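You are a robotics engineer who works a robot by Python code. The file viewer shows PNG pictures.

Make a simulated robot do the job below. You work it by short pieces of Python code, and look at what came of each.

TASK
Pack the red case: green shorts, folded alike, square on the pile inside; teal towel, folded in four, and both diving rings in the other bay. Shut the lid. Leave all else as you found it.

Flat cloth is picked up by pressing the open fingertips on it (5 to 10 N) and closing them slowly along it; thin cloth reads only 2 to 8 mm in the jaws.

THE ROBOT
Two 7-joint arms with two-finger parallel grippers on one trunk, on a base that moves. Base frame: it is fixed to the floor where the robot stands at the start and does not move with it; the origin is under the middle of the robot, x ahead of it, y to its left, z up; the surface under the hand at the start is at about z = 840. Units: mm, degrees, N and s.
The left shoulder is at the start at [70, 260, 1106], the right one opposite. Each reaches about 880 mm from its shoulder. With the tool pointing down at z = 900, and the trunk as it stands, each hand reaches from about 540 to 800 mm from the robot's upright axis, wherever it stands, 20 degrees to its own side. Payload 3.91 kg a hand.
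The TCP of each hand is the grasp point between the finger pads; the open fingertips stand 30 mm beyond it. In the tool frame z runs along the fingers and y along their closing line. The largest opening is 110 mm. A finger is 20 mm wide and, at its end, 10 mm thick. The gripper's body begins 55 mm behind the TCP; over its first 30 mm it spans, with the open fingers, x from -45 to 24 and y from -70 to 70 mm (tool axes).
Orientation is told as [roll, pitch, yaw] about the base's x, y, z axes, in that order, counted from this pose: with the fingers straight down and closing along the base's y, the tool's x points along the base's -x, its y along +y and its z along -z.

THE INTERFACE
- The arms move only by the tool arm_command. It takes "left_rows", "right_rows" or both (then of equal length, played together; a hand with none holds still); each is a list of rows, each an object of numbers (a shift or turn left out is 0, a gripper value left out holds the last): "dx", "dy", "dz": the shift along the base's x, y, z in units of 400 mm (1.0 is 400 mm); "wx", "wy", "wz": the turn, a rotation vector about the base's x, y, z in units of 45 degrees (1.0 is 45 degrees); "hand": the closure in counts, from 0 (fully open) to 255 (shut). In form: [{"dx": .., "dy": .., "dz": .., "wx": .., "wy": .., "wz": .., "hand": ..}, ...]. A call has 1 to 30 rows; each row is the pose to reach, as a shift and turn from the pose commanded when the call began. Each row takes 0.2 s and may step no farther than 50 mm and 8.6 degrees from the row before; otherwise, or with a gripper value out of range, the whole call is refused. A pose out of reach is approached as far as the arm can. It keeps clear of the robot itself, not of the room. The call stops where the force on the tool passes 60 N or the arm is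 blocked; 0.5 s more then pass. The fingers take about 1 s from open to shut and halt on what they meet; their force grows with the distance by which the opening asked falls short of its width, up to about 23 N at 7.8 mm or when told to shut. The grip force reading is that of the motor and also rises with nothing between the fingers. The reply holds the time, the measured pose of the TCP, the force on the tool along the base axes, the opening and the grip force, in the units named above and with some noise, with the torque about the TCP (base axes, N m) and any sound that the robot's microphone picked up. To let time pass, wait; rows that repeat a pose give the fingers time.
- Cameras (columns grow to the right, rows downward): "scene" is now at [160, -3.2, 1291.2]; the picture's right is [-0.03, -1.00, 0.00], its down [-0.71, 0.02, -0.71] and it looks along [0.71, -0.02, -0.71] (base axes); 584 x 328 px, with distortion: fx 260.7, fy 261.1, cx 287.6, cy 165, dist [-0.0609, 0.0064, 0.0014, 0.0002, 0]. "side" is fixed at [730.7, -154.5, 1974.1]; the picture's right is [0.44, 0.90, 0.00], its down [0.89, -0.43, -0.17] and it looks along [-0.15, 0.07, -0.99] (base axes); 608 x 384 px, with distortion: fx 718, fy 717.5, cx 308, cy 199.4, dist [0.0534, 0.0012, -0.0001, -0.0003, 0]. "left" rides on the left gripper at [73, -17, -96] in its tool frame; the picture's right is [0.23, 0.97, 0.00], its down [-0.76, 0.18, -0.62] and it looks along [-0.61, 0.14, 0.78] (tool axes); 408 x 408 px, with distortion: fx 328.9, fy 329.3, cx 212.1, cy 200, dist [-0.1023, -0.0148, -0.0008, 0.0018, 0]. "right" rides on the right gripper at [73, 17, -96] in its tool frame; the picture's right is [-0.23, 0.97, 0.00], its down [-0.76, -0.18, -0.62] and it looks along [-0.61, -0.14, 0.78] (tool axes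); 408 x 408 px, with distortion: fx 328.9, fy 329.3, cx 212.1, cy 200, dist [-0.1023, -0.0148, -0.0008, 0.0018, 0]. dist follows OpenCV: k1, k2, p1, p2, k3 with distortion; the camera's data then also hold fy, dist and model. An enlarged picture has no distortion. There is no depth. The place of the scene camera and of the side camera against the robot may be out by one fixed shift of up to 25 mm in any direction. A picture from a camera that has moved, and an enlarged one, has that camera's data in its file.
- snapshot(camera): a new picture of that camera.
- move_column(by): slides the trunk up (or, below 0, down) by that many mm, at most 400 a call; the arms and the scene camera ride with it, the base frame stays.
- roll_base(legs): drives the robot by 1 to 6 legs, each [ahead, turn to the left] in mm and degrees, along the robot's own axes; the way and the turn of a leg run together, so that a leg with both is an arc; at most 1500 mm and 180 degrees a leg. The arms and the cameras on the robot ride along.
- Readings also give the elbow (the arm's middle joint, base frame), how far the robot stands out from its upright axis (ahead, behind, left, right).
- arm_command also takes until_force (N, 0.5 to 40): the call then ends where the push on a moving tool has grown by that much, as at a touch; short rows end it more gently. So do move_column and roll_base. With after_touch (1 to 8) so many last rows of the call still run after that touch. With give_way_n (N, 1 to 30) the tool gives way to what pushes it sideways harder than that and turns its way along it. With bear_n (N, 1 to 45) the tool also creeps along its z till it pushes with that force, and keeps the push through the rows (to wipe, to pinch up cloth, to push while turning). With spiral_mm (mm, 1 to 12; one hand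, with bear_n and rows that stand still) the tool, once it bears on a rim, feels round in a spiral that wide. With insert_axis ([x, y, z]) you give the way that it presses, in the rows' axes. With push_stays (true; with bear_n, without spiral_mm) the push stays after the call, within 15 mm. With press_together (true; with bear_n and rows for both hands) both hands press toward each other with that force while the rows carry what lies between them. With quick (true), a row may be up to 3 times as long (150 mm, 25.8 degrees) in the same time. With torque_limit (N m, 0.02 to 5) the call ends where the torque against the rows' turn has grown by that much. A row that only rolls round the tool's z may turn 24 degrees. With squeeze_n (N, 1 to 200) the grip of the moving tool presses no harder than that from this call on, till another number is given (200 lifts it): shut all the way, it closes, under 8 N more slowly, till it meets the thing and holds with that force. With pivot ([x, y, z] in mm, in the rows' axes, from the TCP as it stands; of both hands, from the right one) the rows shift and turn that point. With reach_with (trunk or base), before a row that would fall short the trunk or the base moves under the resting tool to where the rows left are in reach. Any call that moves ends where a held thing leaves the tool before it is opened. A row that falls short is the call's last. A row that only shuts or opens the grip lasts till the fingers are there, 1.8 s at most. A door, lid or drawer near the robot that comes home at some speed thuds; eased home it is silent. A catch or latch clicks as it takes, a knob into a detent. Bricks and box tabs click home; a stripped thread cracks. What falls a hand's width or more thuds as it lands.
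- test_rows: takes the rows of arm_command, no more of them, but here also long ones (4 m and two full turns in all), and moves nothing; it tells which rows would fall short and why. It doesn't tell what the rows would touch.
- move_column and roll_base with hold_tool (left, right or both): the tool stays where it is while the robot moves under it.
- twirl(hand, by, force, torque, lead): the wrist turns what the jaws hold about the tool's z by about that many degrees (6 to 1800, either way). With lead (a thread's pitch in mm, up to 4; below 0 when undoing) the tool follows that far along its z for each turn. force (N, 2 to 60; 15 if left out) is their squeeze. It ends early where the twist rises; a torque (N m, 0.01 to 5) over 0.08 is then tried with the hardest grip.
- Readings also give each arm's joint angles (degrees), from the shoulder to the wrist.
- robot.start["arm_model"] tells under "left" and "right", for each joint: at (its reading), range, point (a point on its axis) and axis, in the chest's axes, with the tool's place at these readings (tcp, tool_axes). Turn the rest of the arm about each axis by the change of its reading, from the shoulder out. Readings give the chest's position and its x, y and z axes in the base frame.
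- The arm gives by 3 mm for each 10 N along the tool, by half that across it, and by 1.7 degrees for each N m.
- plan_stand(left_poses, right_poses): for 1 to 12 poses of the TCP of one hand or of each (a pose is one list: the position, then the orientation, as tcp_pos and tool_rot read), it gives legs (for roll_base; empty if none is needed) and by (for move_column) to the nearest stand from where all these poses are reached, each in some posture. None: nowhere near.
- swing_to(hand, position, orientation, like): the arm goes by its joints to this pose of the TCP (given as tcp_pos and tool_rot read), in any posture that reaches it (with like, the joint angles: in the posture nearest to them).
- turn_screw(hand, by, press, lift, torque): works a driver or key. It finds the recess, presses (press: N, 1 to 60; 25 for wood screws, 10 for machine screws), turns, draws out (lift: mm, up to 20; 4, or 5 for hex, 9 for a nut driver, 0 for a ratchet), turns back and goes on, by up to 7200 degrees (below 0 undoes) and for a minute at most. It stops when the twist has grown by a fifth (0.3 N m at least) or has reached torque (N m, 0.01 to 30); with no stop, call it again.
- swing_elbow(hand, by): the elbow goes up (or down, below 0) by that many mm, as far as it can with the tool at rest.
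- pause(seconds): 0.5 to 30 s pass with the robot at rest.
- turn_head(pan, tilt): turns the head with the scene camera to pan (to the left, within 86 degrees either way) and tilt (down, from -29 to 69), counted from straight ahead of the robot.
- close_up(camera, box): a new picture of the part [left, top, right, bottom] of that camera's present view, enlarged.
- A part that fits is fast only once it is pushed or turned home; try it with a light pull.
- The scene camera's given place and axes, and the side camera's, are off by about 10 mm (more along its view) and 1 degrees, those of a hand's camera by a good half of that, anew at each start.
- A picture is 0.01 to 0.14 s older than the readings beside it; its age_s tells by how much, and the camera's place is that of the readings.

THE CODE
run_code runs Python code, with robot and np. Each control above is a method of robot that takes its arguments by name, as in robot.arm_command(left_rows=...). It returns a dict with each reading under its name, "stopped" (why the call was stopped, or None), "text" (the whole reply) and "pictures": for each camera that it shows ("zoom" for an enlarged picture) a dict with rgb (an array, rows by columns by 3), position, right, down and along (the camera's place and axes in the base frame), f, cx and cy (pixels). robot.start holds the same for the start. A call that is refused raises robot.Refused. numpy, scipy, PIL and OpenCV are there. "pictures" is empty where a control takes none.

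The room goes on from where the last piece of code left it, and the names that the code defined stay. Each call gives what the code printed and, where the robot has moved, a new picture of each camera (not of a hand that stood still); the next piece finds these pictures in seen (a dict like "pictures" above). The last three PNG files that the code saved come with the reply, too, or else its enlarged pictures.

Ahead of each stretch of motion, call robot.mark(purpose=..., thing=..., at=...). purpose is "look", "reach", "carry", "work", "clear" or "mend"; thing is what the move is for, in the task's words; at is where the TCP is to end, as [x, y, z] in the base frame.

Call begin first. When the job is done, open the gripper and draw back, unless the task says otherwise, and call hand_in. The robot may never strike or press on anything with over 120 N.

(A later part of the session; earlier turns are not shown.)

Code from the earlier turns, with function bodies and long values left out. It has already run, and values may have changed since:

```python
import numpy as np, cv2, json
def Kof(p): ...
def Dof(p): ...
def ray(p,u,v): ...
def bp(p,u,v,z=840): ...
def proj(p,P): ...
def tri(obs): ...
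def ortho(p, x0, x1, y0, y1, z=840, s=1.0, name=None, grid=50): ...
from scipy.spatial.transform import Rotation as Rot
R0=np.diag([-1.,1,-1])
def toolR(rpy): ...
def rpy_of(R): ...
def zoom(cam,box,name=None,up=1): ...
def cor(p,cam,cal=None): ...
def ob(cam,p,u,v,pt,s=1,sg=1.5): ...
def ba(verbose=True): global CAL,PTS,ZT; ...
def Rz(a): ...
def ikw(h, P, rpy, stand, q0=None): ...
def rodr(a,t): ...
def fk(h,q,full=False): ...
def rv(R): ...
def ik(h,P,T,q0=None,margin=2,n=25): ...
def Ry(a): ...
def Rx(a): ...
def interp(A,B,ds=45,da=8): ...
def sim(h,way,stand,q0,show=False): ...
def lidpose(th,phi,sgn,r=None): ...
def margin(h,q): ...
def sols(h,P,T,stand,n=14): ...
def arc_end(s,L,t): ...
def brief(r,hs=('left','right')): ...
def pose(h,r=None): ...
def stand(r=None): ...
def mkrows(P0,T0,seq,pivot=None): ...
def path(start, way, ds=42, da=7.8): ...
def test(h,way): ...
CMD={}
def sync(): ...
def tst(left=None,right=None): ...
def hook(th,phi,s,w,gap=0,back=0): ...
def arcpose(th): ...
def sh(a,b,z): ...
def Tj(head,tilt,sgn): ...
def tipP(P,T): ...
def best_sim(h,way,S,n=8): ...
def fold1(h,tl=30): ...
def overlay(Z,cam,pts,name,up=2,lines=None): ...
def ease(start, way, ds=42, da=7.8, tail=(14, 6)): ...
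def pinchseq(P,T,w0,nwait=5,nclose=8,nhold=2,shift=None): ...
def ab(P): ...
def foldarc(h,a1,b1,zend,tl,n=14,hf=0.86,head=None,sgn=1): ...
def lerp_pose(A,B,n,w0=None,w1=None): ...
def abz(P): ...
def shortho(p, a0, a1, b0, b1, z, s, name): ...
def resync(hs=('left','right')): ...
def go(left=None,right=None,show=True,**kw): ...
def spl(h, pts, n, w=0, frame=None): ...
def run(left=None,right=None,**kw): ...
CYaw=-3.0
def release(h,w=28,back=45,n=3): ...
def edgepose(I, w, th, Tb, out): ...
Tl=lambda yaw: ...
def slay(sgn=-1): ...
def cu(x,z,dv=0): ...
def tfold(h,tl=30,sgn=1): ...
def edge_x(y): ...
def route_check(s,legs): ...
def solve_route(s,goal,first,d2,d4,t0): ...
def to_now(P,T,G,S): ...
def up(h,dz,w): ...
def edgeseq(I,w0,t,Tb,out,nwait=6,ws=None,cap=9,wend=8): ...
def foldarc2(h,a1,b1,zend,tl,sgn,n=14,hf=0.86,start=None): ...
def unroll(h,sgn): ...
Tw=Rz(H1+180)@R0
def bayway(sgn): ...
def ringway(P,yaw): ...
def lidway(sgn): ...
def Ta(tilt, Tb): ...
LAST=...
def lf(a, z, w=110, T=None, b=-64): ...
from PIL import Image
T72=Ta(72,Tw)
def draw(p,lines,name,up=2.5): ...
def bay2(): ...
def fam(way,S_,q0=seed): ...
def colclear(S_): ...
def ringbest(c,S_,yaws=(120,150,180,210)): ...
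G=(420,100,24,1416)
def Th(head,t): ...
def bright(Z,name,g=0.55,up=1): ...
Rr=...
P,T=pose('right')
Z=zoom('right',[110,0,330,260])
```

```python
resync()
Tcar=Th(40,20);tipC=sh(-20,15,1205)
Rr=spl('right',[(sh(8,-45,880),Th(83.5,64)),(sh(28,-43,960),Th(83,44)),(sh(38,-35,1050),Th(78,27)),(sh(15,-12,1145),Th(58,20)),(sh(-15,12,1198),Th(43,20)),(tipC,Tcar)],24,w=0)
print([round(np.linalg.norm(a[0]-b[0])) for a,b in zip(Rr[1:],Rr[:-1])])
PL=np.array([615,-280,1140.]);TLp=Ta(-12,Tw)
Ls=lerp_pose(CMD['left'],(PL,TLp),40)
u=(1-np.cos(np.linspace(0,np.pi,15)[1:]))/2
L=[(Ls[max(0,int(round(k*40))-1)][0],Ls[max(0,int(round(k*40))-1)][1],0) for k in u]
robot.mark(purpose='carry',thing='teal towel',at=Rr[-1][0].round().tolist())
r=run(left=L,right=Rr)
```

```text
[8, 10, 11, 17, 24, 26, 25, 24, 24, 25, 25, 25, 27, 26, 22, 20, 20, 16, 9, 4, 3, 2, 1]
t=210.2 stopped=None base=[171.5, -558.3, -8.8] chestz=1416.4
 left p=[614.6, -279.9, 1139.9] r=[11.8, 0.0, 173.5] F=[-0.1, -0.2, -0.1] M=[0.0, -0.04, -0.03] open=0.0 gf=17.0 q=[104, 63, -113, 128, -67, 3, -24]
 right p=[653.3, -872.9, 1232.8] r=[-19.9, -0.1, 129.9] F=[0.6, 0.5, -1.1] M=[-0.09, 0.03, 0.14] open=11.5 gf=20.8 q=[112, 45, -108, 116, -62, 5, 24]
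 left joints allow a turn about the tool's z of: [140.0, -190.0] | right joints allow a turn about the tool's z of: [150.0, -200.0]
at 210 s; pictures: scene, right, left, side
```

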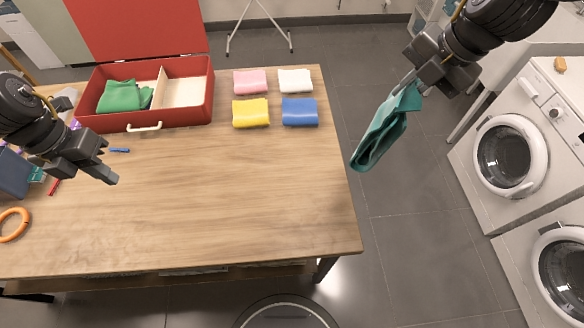

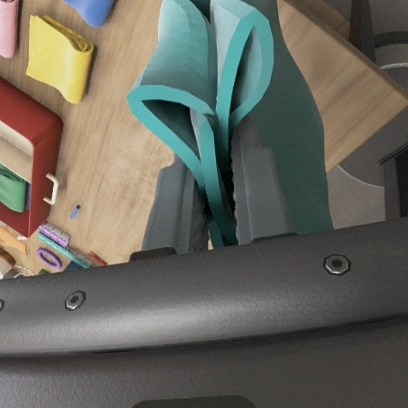

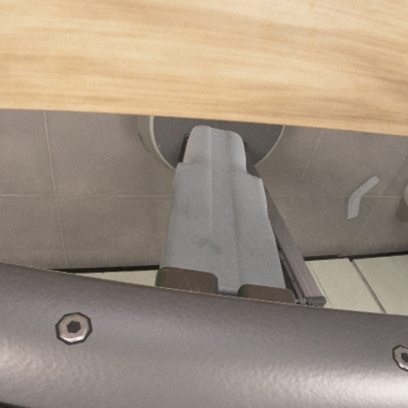

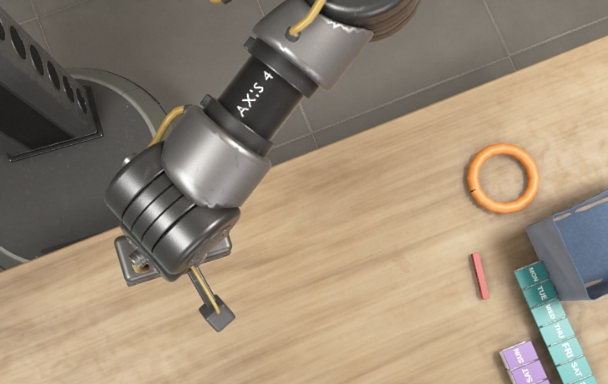

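```python
S=stand();Sb=tuple(LAST['robot x, y, heading'])+(S[3],)
print(S,Sb)
for first,d2,d4 in [([[0,50]],130,150),([[0,45]],160,200),([[-30,45]],120,200)]:
    lg=solve_route(Sb,G,first,d2,d4,40);print(lg,route_check(Sb,lg))
lg=solve_route(Sb,G,[[0,45]],160,200,40)
s=Sb[:3]
for L_,t in lg:
    for k in (0.33,0.66,1):
        p=arc_end(s,L_*k,t*k)+(0,)
        print(np.round(p[:3]),'towel',to_now(tipC,Tcar,Sb,p)[0].round(),'left',to_now(PL,TLp,Sb,p)[0].round(),'lelbow',to_now(LAST['left_elbow'],TLp,Sb,p)[0].round(),'relbow',to_now(LAST['right_elbow'],TLp,Sb,p)[0].round())
    s=arc_end(s,L_,t)
Z=zoom('scene',[320,50,480,190],'z1.png',2)
Z=zoom('right',[0,180,140,290],'z2.png',2)
```

```text
(172.4, -558.8, np.float64(-8.661653989422522), 1416.4) (171.5, -558.3, -8.8, 1416.4)
[[0.0, 50.0], [130.0, 36.8], [445.6, 0.0], [150.0, -54.0]] (array([419.7, 100.1,  24. ]), 77, 92)
[[0.0, 45.0], [160.0, 45.7], [375.5, 0.0], [200.0, -57.9]] (array([420., 100.,  24.]), 92, 88)
[[-30.0, 45.0], [120.0, 41.5], [427.2, 0.0], [200.0, -53.7]] (array([419.8, 100.1,  24. ]), 92, 99)
[ 172. -558.    6.] towel [ 724. -731. 1205.] left [ 529. -176. 1140.] lelbow [ 370.   52. 1451.] relbow [  567. -1025.  1513.]
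[ 172. -558.   21.] towel [ 750. -583. 1205.] left [ 419.  -97. 1140.] lelbow [ 207.   83. 1451.] relbow [ 673. -908. 1513.]
[ 172. -558.   36.] towel [ 736. -430. 1205.] left [ 288.  -48. 1140.] lelbow [  37.   69. 1451.] relbow [ 748. -764. 1513.]
[ 210. -522.   51.] towel [ 721. -251. 1205.] left [1.90e+02 1.00e+00 1.14e+03] lelbow [ -84.   49. 1451.] relbow [ 820. -570. 1513.]
[ 237. -477.   66.] towel [ 660.  -82. 1205.] left [  81.   23. 1140.] lelbow [-195.   -2. 1451.] relbow [ 838. -365. 1513.]
[ 252. -425.   82.] towel [ 554.   69. 1205.] left [ -32.   15. 1140.] lelbow [-292.  -83. 1451.] relbow [ 801. -155. 1513.]
[ 269. -302.   82.] towel [ 571.  191. 1205.] left [ -15.  138. 1140.] lelbow [-274.   40. 1451.] relbow [ 819.  -33. 1513.]
[ 287. -179.   82.] towel [ 589.  314. 1205.] left [   3.  261. 1140.] lelbow [-257.  163. 1451.] relbow [ 836.   90. 1513.]
[305. -53.  82.] towel [ 607.  440. 1205.] left [  21.  387. 1140.] lelbow [-239.  289. 1451.] relbow [ 854.  216. 1513.]
[324.  10.  63.] towel [ 772.  377. 1205.] left [ 200.  518. 1140.] lelbow [ -77.  511. 1451.] relbow [ 932.   84. 1513.]
[364.  62.  44.] towel [ 906.  263. 1205.] left [ 413.  584. 1140.] lelbow [ 148.  667. 1451.] relbow [ 962.  -66. 1513.]
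[420. 100.  24.] towel [ 999.  106. 1205.] left [ 642.  574. 1140.] lelbow [ 421.  742. 1451.] relbow [ 940. -222. 1513.]
at 212 s; pictures: z1.png, z2.png
```

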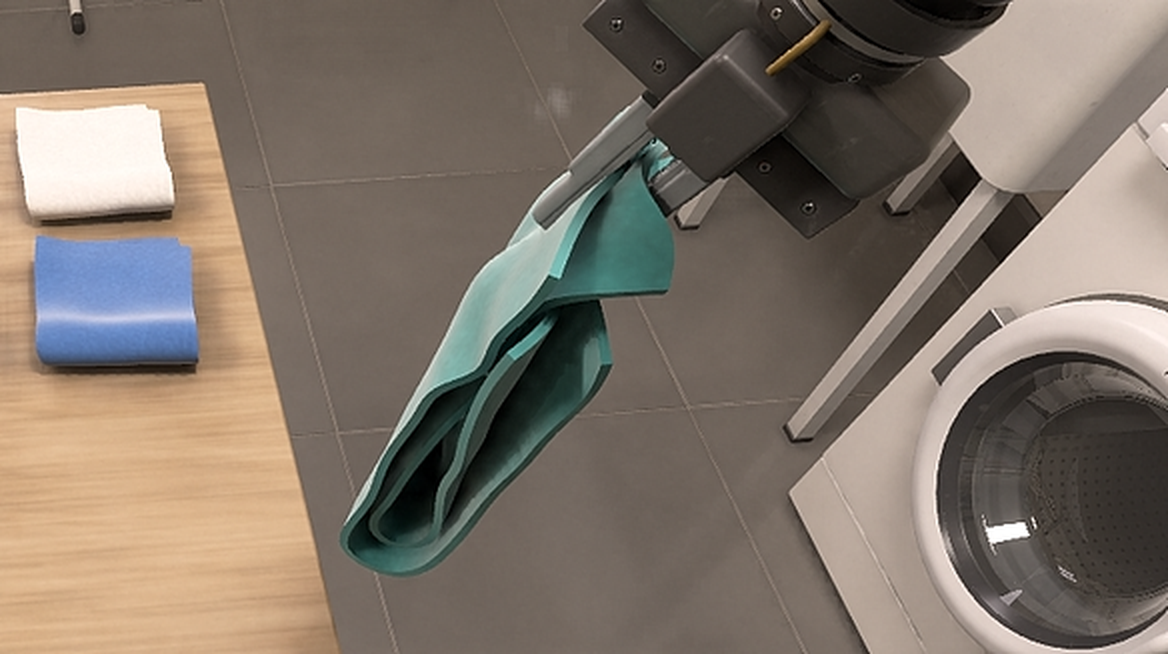

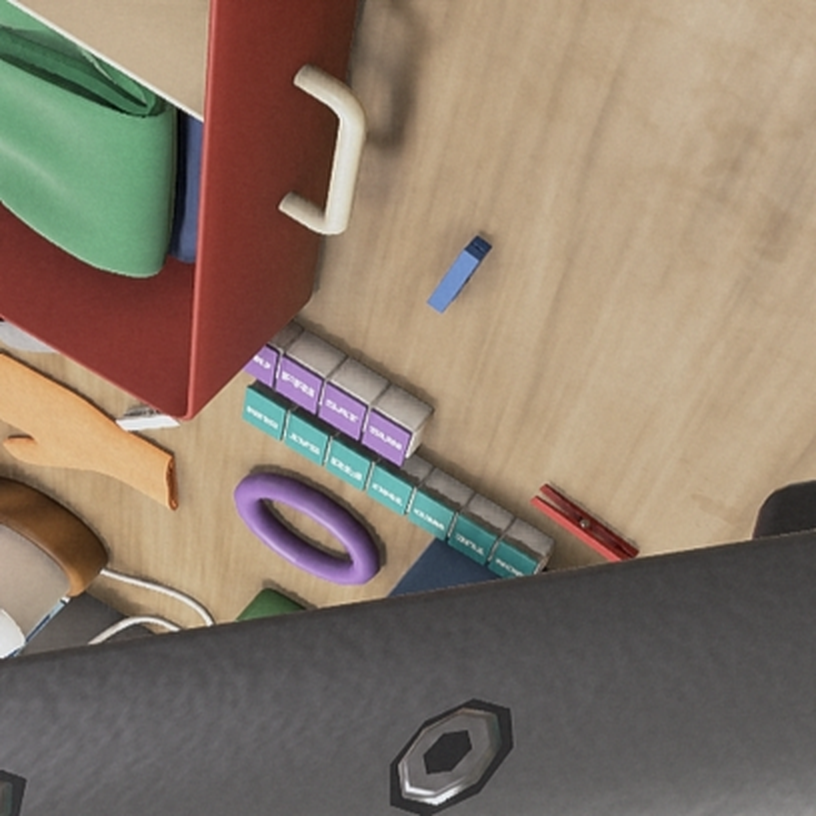

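```python
p0=robot.start['pictures'] if 'pictures' in robot.start else robot.start
print(list(p0.keys()))
ps0=cor(p0['scene'],'scene')
draw(ps0,[([np.array([642,574,z]) for z in (841,1000,1110)],'red','L'),([np.array([x,y,841]) for x,y in[(607,440),(772,377),(906,263),(999,106)]],'yellow','towel')],'d1.png',2)
Image.fromarray(p0['left']['rgb']).resize((816,816),Image.LANCZOS).save('d2.png')
```

```text
['scene', 'right', 'left', 'side']
at 212 s; pictures: d1.png, d2.png
```

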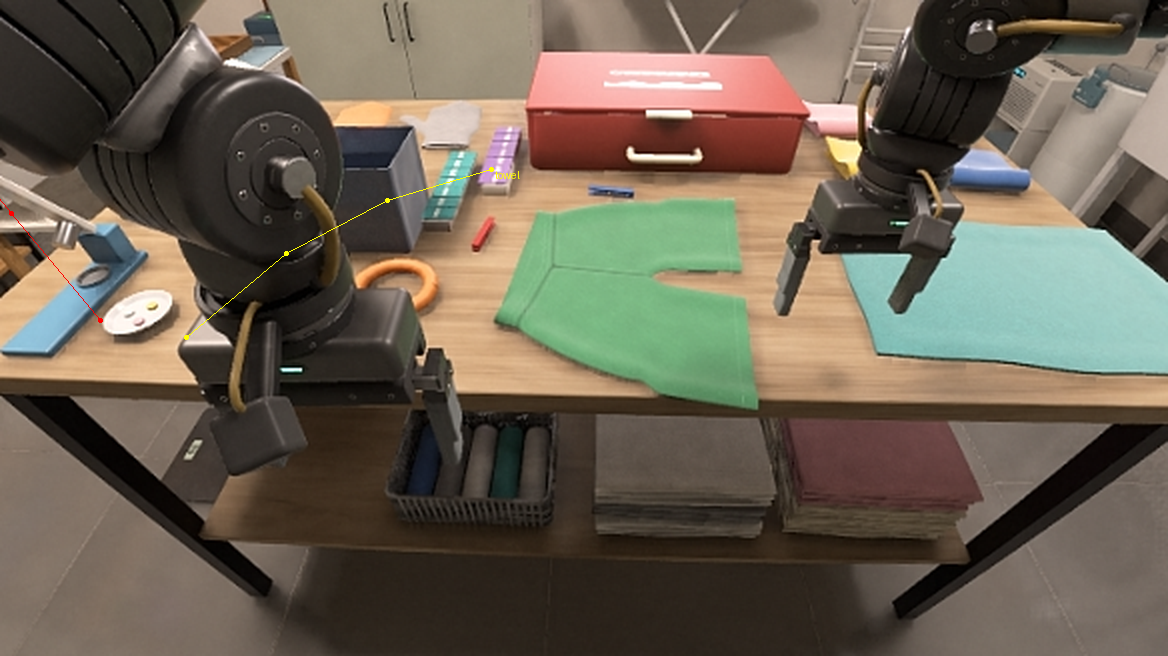

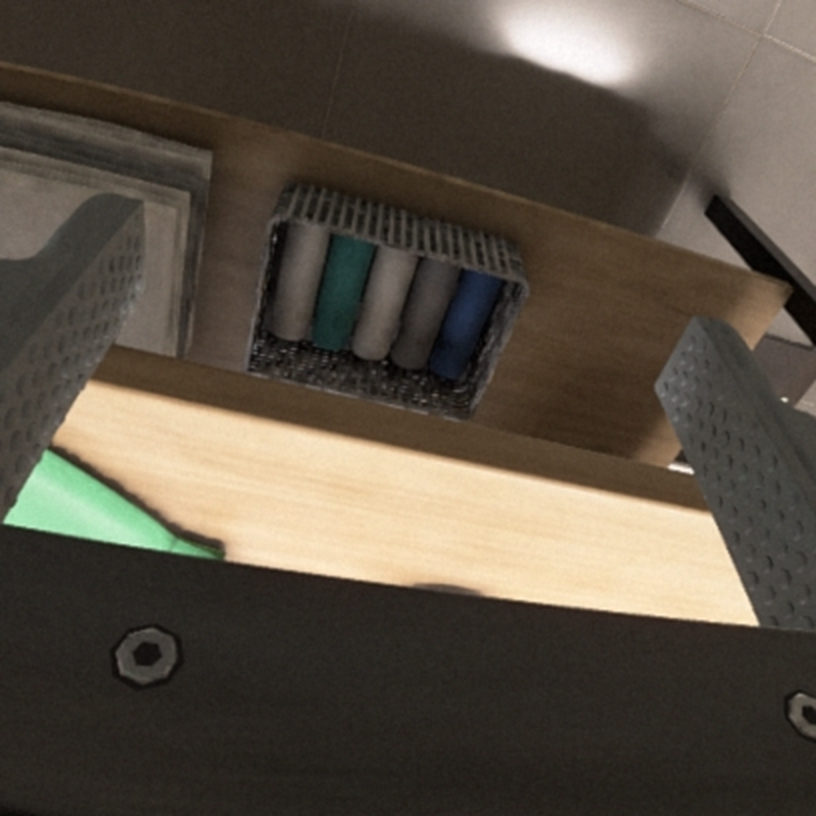

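```python
im=Image.fromarray(ps0['rgb']).crop((0,60,120,200)).resize((960,1120),Image.LANCZOS);im.save('d1.png')
A=bp(ps0,14,176,848);B=bp(ps0,62,127,848);print(A,B)
n=np.cross(B-A,[0,0,1]);n/=np.linalg.norm(n)
for uv in [(48,116),(25,103),(0,90)]:
    o,d=ray(ps0,*uv);t=(A-o)@n/(d@n);print(uv,(o+t*d).round())
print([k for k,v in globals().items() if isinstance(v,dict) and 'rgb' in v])
```

```text
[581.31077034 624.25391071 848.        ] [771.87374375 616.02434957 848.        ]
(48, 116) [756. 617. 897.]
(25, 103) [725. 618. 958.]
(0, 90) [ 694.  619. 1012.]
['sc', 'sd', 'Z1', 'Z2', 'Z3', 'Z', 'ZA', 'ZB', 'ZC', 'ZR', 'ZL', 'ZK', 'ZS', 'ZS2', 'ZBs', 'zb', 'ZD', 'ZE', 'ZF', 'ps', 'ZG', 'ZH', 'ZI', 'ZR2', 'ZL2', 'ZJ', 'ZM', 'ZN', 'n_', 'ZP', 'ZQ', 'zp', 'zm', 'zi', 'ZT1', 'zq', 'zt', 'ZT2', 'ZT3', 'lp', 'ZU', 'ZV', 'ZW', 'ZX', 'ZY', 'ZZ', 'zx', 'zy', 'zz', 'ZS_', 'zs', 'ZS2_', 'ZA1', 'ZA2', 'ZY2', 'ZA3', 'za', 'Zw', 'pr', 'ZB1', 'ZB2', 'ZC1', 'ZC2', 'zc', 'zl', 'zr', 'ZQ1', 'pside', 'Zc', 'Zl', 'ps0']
at 212 s; pictures: d1.png
```

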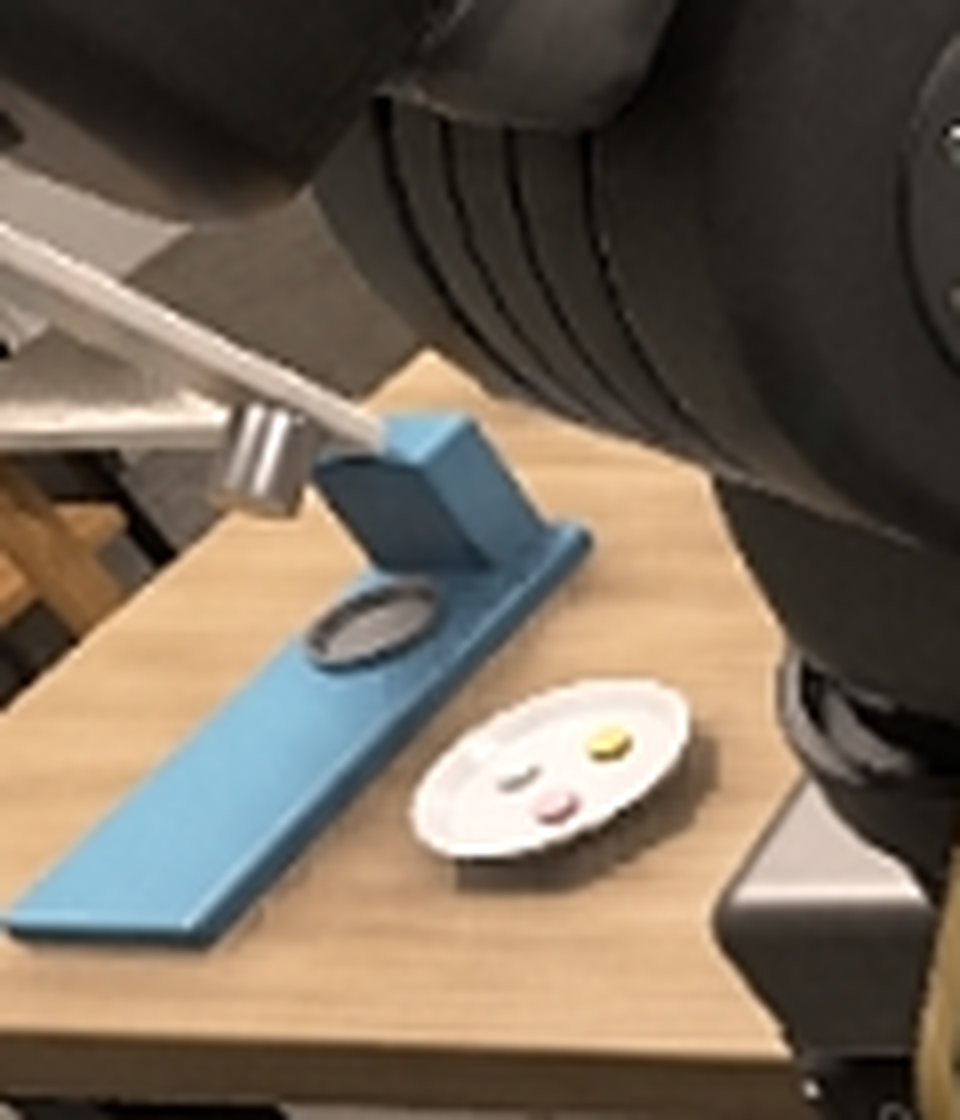

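```python
resync()
robot.mark(purpose='carry',thing='teal towel',at=to_now(*CMD['right'],Sb,G)[0].round().tolist())
PL2=PL+np.array([25,0,100.]);TL2=Ta(-24,Tw)
L=[(p,T,0) for p,T,_ in lerp_pose(CMD['left'],(PL2,TL2),4)]
r=run(left=L)
if r is not None and np.linalg.norm(pose('left')[0]-PL2)<8:
    Sb=tuple(LAST['robot x, y, heading'])+(stand()[3],)
    lg=solve_route(Sb,G,[[0,45]],160,200,40);print(lg,route_check(Sb,lg))
    LAST=robot.roll_base(legs=lg);brief(LAST);resync()
    LAST=robot.turn_head(pan=-42,tilt=48);resync();print(stand())
```

```text
t=213.8 stopped=None base=[171.5, -558.3, -8.8] chestz=1416.0
 left p=[640.5, -280.3, 1240.2] r=[23.9, -0.2, 173.5] F=[0.1, -0.3, -0.5] M=[-0.02, -0.03, -0.05] open=0.0 gf=16.5 q=[114, 68, -106, 122, -70, 24, -29]
 left joints allow a turn about the tool's z of: [140.0, -200.0]
[[0.0, 45.0], [160.0, 45.7], [375.5, 0.0], [200.0, -57.9]] (array([420., 100.,  24.]), 92, 88)
t=223.1 stopped=None base=[410.5, 92.8, 25.0] chestz=1416.1
 left p=[645.4, 586.5, 1240.5] r=[24.2, -0.2, -152.9] F=[0.1, -0.2, -0.4] M=[0.0, -0.04, -0.05] open=0.0 gf=17.3 q=[114, 69, -106, 122, -70, 24, -30]
 right p=[985.4, 100.4, 1233.3] r=[-19.7, -0.1, 163.5] F=[-0.2, 0.7, -0.8] M=[-0.09, -0.07, 0.12] open=11.2 gf=20.2 q=[111, 45, -108, 116, -62, 5, 24]
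(412.2, 94.3, np.float64(25.037662349201597), 1416.0)
at 225 s; pictures: scene, right, left, side
```

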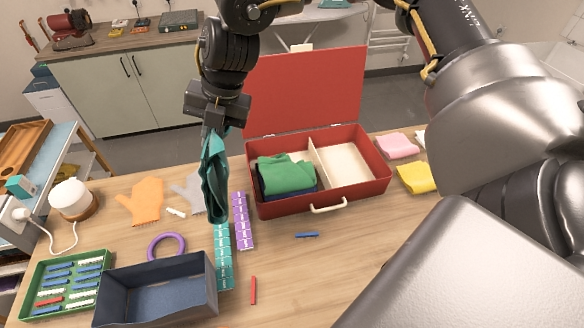

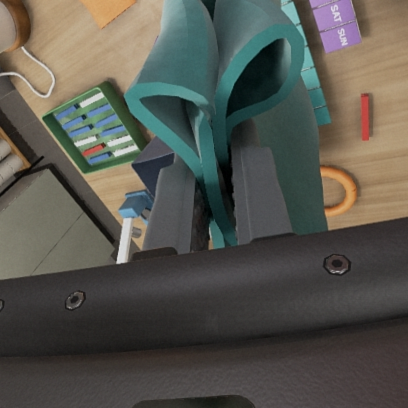

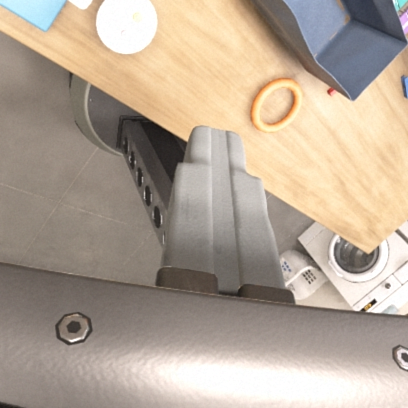

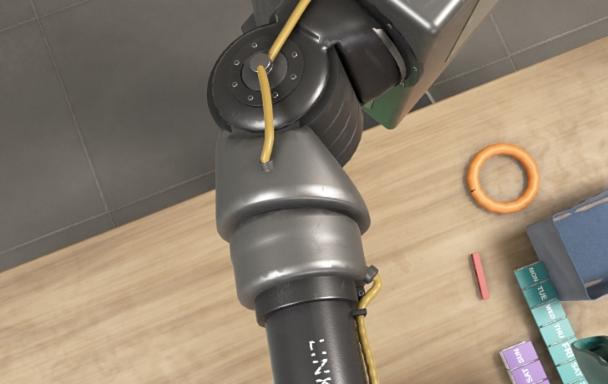

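```python
Z=zoom('scene',[225,110,415,230]);Zc=cor(Z,'scene');ZCASE=Zc
rim=[np.array(p+(939,)) for p in [(997,33),(1265,20),(1243,-424),(975,-411),(997,33)]]
fl=[np.array(p+(846,)) for p in [(990,-215),(1253,-227),(1243,-420),(980,-407),(990,-215)]]
draw(Zc,[(rim,'yellow','rim'),(fl,'cyan','bay'),([np.array([992,-211,922]),np.array([1252,-223,922])],'blue','div')],'d1.png',2)
Z=zoom('scene',[120,210,260,300]);ZP_=cor(Z,'scene')
ortho(ZP_,850,1100,150,450,z=855,s=3,name='o1.png',grid=25)
Zs=cor(zoom('side',[440,110,608,300]),'side')
ortho(Zs,590,800,100,330,z=853,s=4,name='o2.png',grid=25)
```

```text
at 225 s; pictures: d1.png, o1.png, o2.png
```

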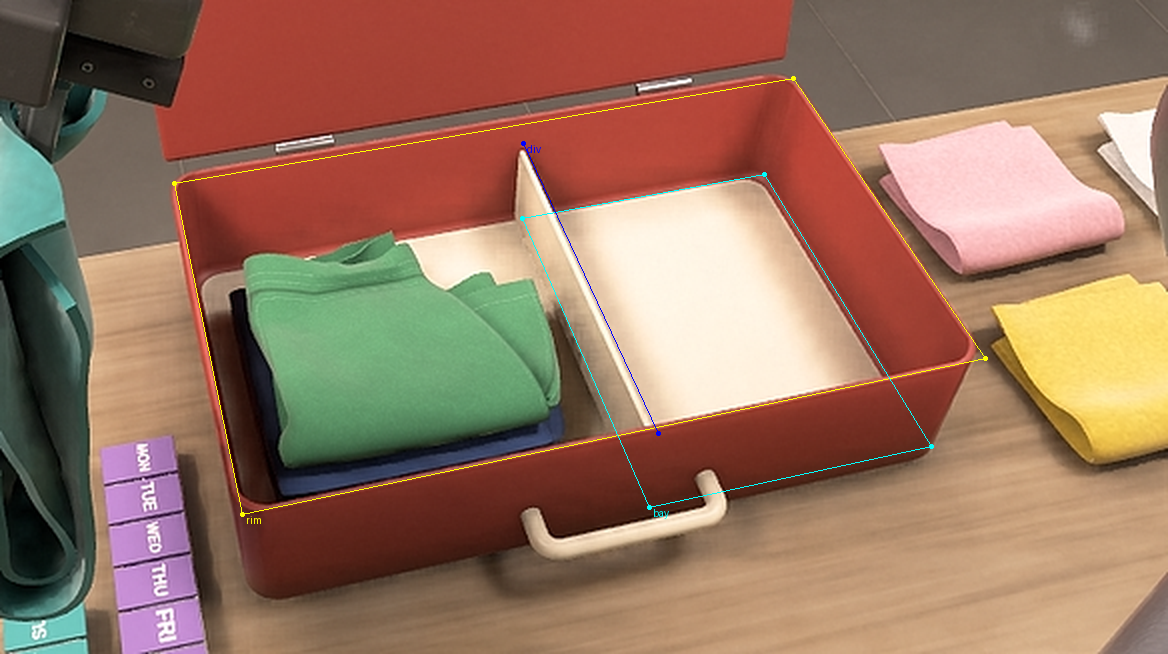

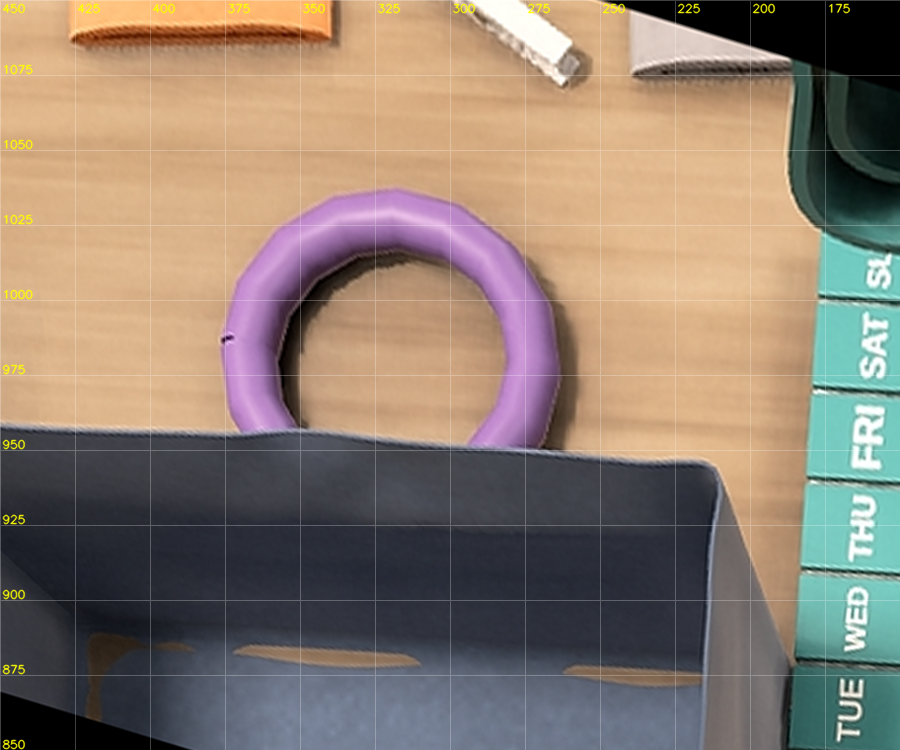

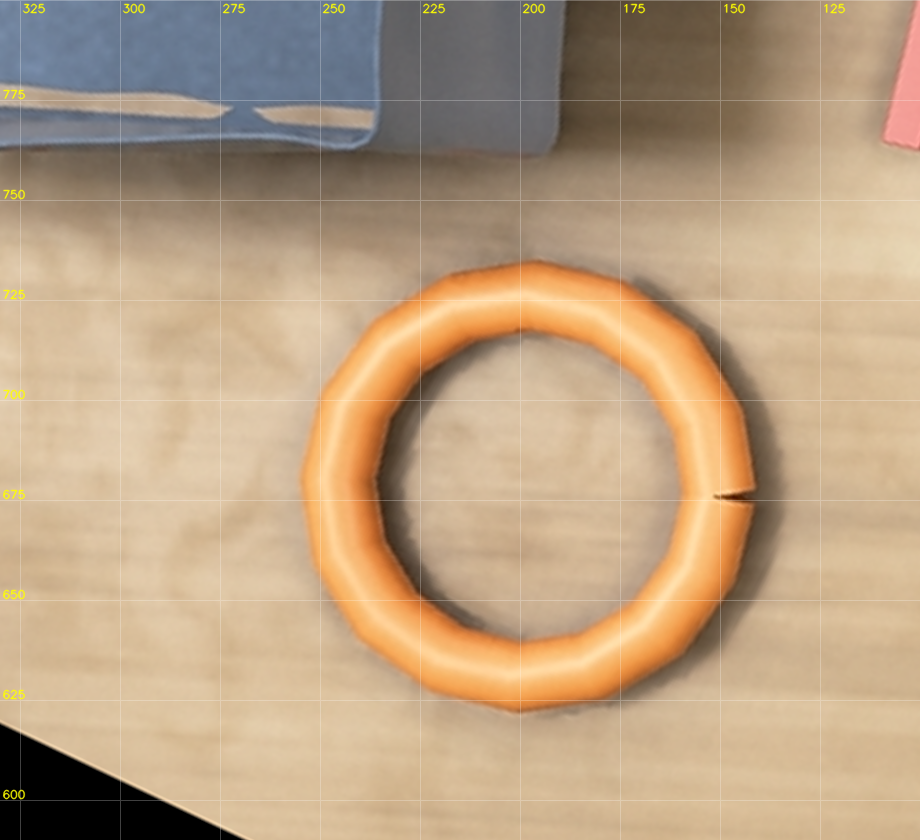

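```python
resync();S=stand()
P,T=CMD['right'];tip0=P+30*T[:,2];print(tip0.round())
ps=cor(seen['scene'],'scene')
o,d=ray(ps,217,222);Q=tip0-90*T[:,0]*[1,1,0];t=(Q-o)[:2]@d[:2]/(d[:2]@d[:2]);print('bottom',(o+t*d).round(),Q.round())
def gy(x): return -334+(1110-x)*0.052
def bayp(x,z,t,w=0,dy=0): 
    T=Th(CYaw,t);return (tipP([x,gy(x)+dy,z],T),T,w)
Rr=spl('right',[((1003,70,1203),Th(67,19)),((1070,-80,1192),Th(40,15)),((1145,-240,1172),Th(11,11)),((1182,-322,1152),Th(-1,9)),((1190,gy(1190),1142),Th(CYaw,8))],18,w=0)
print([round(np.linalg.norm(a[0]-b[0])) for a,b in zip(Rr[1:],Rr[:-1])])
o,q=sim('right',Rr[3::4]+[bayp(*x) for x in[(1190,1142,8),(1218,1040,8),(1180,1005,12),(1075,885,22)]],S,LAST['right_joint angles'],True)
print(tst(right=Rr+[bayp(*x) for x in[(1205,1090,8),(1218,1040,8),(1180,1005,12),(1120,950,17),(1075,885,22)]]))
robot.mark(purpose='carry',thing='teal towel',at=bayp(1075,885,22)[0].round().tolist())
r=run(right=Rr)
```

```text
[ 989.  110. 1204.]
bottom [ 903.  138. 1051.] [ 903.  135. 1204.]
[11, 16, 20, 38, 51, 52, 49, 53, 50, 38, 32, 28, 20, 10, 8, 5, 3]
[1002.   52. 1231.] 0 25 [ 119.   49. -119.  118.  -59.    5.   30.] elbow [ 919. -250. 1533.]
[1081. -121. 1217.] 0 16 [ 123.   64. -126.  104.  -68.    6.   30.] elbow [ 878. -337. 1505.]
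[1156. -276. 1194.] 0 12 [ 117.   65. -127.   71.  -72.   10.   23.] elbow [ 880. -343. 1480.]
[1183. -332. 1176.] 0 13 [ 108.   60. -127.   48.  -71.   18.   17.] elbow [ 905. -312. 1463.]
[1186. -338. 1172.] 0 13 [ 106.   59. -127.   44.  -71.   21.   16.] elbow [ 911. -303. 1458.]
[1214. -339. 1070.] 0 10 [  85.   47. -137.   21.  -51.   42.   22.] elbow [ 941. -236. 1369.]
[1174. -337. 1034.] 0 30 [  82.   64. -111.   51.  -54.   10.   21.] elbow [ 896. -327. 1379.]
[1064. -332.  913.] 0 36 [  59.   75. -111.   80.  -21.  -12.   33.] elbow [ 831. -392. 1342.]
every row is in reach
Traceback (most recent call last):
  File "code118", line 13, in <module>
    r=run(right=Rr)
  File "code46", line 5, in run
    return go(left=left,right=right,**kw)
  File "code45", line 8, in go
    r=_go(left=left,right=right,show=show,**kw);resync([h for h,s in(('left',left),('right',right)) if s]);return r
  File "code22", line 13, in go
    LAST=robot.arm_command(**{h+'_rows':mkrows(*CMD[h],s[a:b]) for h,s in seqs.items()},**kw)
Refused: row 6 steps farther than a row can; nothing moved
at 225 s; pictures: scene, side
```

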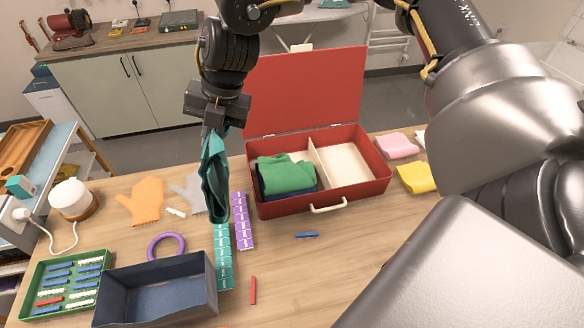

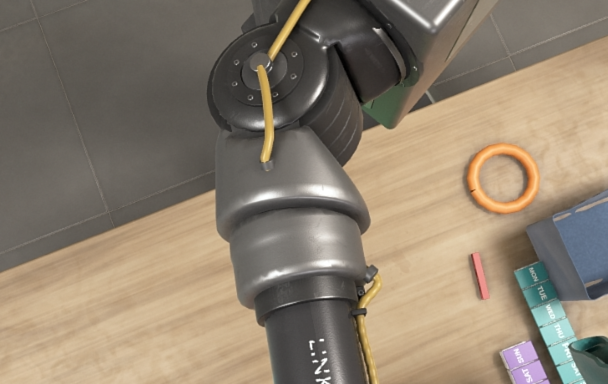

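```python
Rr=spl('right',[((1003,70,1203),Th(67,19)),((1070,-75,1192),Th(40,15)),((1145,-230,1172),Th(11,11)),((1182,-310,1152),Th(-1,9)),((1190,-324,1140),Th(CYaw,8))],22,w=0)
print([round(np.linalg.norm(a[0]-b[0])) for a,b in zip(Rr[1:],Rr[:-1])])
r=run(right=Rr)
```

```text
[8, 11, 14, 17, 31, 40, 42, 39, 41, 43, 40, 33, 27, 25, 22, 16, 8, 6, 5, 4, 2]
t=229.9 stopped=None base=[410.5, 92.8, 25.0] chestz=1416.1
 right p=[1186.2, -324.0, 1170.0] r=[-8.0, -0.2, 86.8] F=[0.4, 0.7, -0.7] M=[-0.12, 0.02, 0.13] open=11.2 gf=19.8 q=[104, 59, -122, 45, -73, 17, 16]
 right joints allow a turn about the tool's z of: [160.0, -200.0]
at 230 s; pictures: scene, right, side
```

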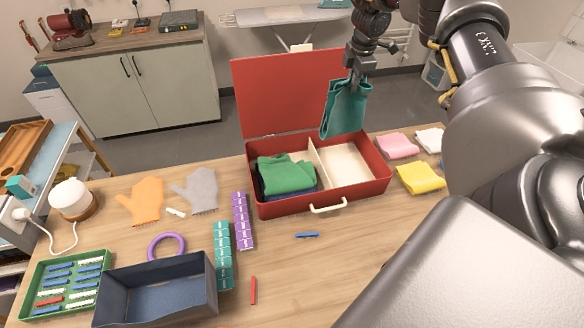

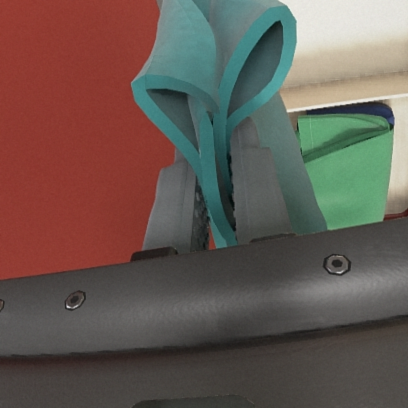

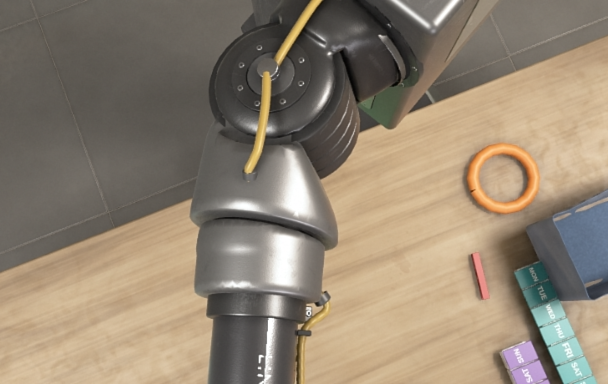

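```python
Z=zoom('scene',[280,55,420,155]);Zc=cor(Z,'scene')
P,T=pose('right');tp=P+30*T[:,2];print(tp)
ex=Rz(CYaw)@[1,0,0];ey=Rz(CYaw)@[0,1,0]
lines=[([tp+ey*y+[0,0,-d] for y in(-75,-50,0,50,75,100)],c,str(d)) for d,c in[(0,'white'),(100,'white'),(175,'yellow'),(200,'yellow')]]
lines+=[([tp+ey*y+[0,0,-d] for d in(0,200)],'white',str(y)) for y in(-75,0,75)]
draw(Zc,lines,'d1.png',2)
```

```text
[1190.37447163 -324.12952683 1140.29213893]
at 230 s; pictures: d1.png
```

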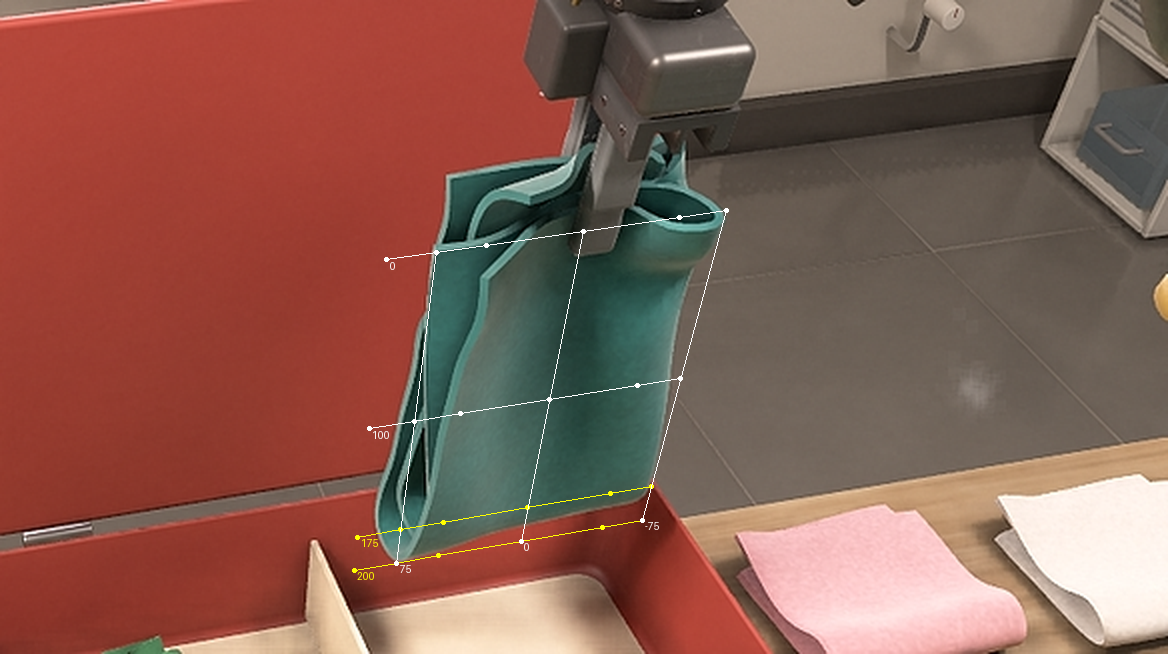

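```python
resync()
pts=[(1193,-324,1125,8),(1200,-325,1098,8),(1209,-326,1070,8),(1216,-326,1049,8),(1215,-326,1038,8),(1202,-326,1030,9),(1178,-326,1014,11),(1150,-326,991,13.5),(1124,-326,964,16),(1103,-326,935,18.5),(1088,-326,909,20.5),(1079,-326,893,21.5),(1075,-326,885,22)]
Rr=[(tipP([x,y,z],Th(CYaw,t)),Th(CYaw,t),0) for x,y,z,t in pts]
robot.mark(purpose='carry',thing='teal towel',at=Rr[-1][0].round().tolist())
r=run(right=Rr)
Z=zoom('scene',[280,100,420,200],'z1.png',2)
```

```text
t=233.4 stopped=None base=[410.5, 92.8, 25.0] chestz=1415.6
 right p=[1062.3, -324.9, 913.3] r=[-22.3, 0.4, 87.1] F=[0.2, 1.5, 1.6] M=[-0.19, 0.09, -0.02] open=11.2 gf=19.3 q=[61, 75, -113, 82, -21, -14, 34]
 right joints allow a turn about the tool's z of: [140.0, -210.0]
at 234 s; pictures: scene, right, side, z1.png
```

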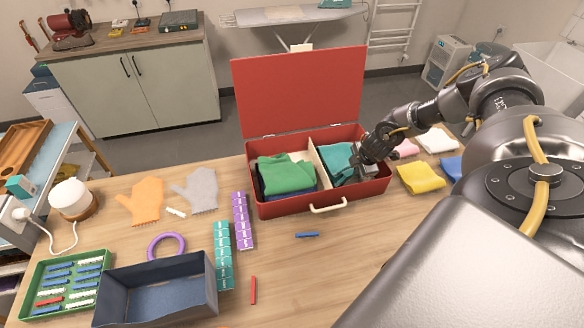

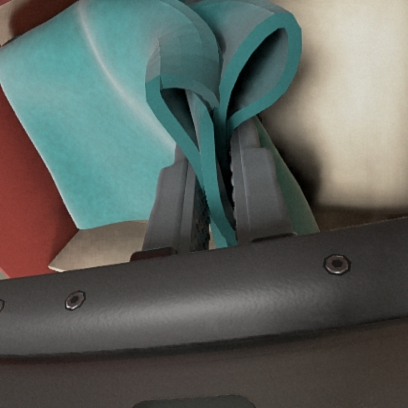

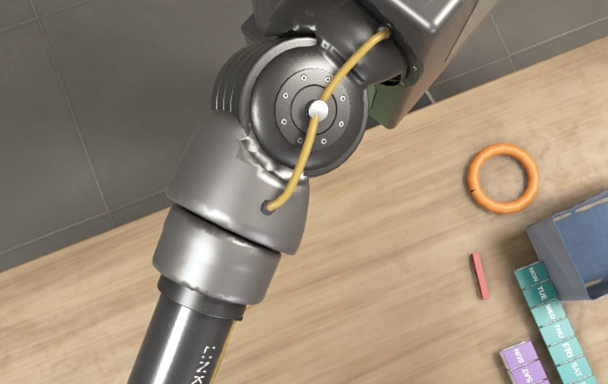

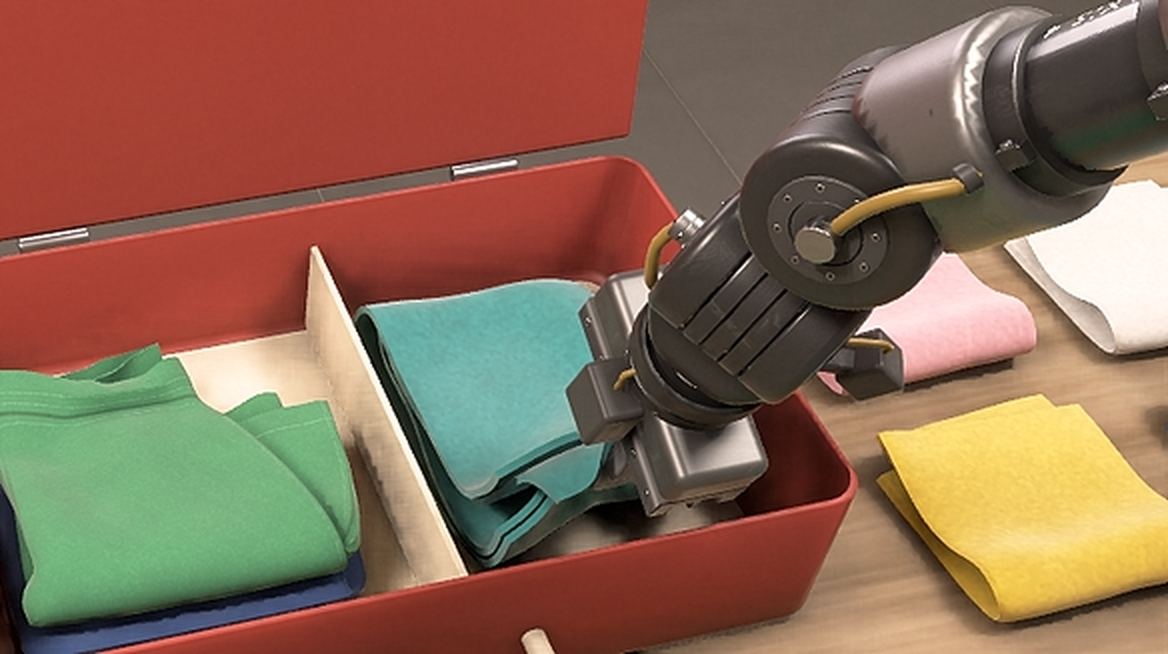

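```python
resync()
pts=[(1079,-326,886,22,32),(1078,-326,887,22,32),(1070,-326,895,21,32),(1056,-326,908,19,32),(1040,-326,927,16,34),(1026,-324,952,13,38),(1014,-318,980,10,42),(1006,-308,1000,8,46)]
Rr=[(tipP([x,y,z],Th(CYaw,t)),Th(CYaw,t),w) for x,y,z,t,w in pts]
robot.mark(purpose='clear',thing='teal towel',at=Rr[-1][0].round().tolist())
r=run(right=Rr)
Z=zoom('scene',[280,100,420,200],'z1.png',2)
```

```text
t=235.6 stopped=None base=[410.5, 92.8, 25.0] chestz=1415.5
 right p=[1002.8, -308.4, 1029.3] r=[-7.9, -0.3, 87.0] F=[0.5, 1.1, 0.0] M=[-0.14, 0.07, -0.02] open=46.2 gf=0.0 q=[76, 86, -102, 99, -58, -10, 40]
 right joints allow a turn about the tool's z of: [130.0, -210.0]
at 236 s; pictures: scene, right, side, z1.png
```

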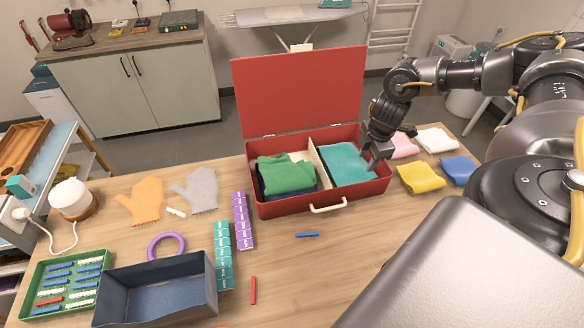

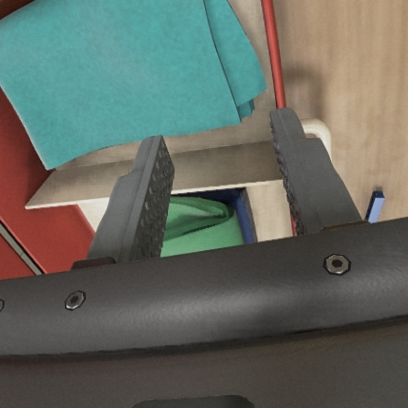

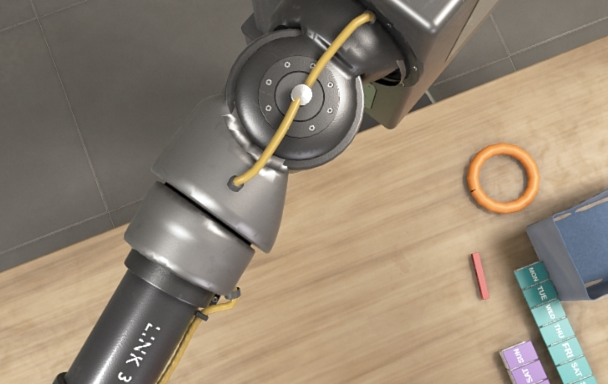

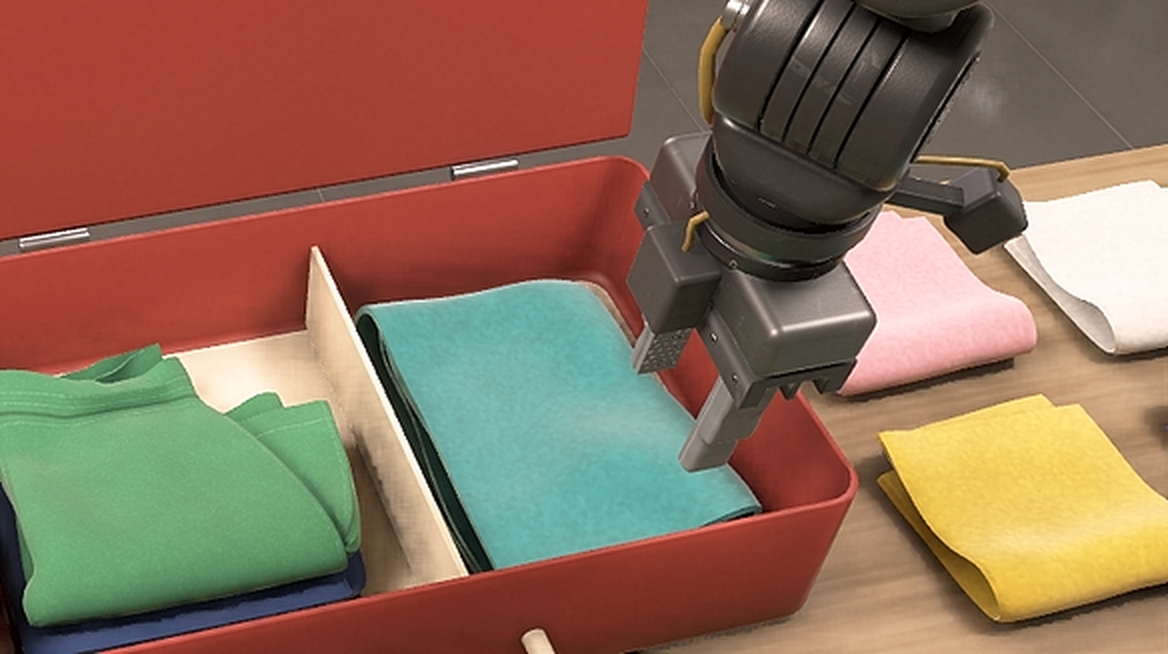

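```python
pr=cor(seen['right'],'right')
ortho(pr,960,1280,-430,-190,z=858,s=3,name='o1.png',grid=25)
S=stand();q0=np.array(LAST['right_joint angles'])
CO=np.array([678.5,198.]);CP=np.array([979.5,319.5])
# refine orange ring with the left camera
pl=cor(robot.snapshot(camera='left')['pictures']['left'],'left')
ortho(pl,590,790,100,320,z=850,s=3,name='o2.png',grid=25)
def Ty(yaw,lean=0,ldir=0): return Rot.from_rotvec(np.radians(lean)*(Rz(ldir)@[0,-1,0])).as_matrix()@Rz(yaw)@R0
def gp(c,T,z): 
    y=T[:,1].copy();y[2]=0;y/=np.linalg.norm(y);return np.r_[c,z]+47*y
for yaw in (110,130,150,170,190):
    T=Ty(yaw);g=gp(CO,T,843)
    way=[(tipP([850,-80,1000],Ty((87+yaw)/2)),Ty((87+yaw)/2)),(tipP(g+[10,-20,80],T),T),(tipP(g,T),T),(tipP(g+[20,-30,90],T),T),(tipP([900,-150,1000],Ty((87+yaw)/2)),Ty((87+yaw)/2)),(tipP([1133,-320,980],Ty(100)),Ty(100)),(tipP([1133,-320,868],Ty(100)),Ty(100))]
    o,q=sim('right',way,S,q0);print(yaw,g.round(),o)
```

```text
110 [634. 182. 843.] [(0, 10), (0, 6), (0, 14), (0, 14), (0, 7), (0, 22), (0, 18)]
130 [642. 168. 843.] [(0, 10), (0, 6), (0, 16), (0, 16), (0, 7), (0, 22), (0, 18)]
150 [655. 157. 843.] [(0, 10), (0, 7), (0, 17), (0, 17), (0, 8), (0, 22), (0, 18)]
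170 [670. 152. 843.] [(0, 10), (0, 7), (0, 19), (0, 18), (0, 8), (0, 22), (0, 18)]
190 [687. 152. 843.] [(0, 10), (0, 8), (0, 20), (0, 19), (0, 10), (0, 22), (0, 18)]
at 236 s; pictures: o1.png, o2.png
```

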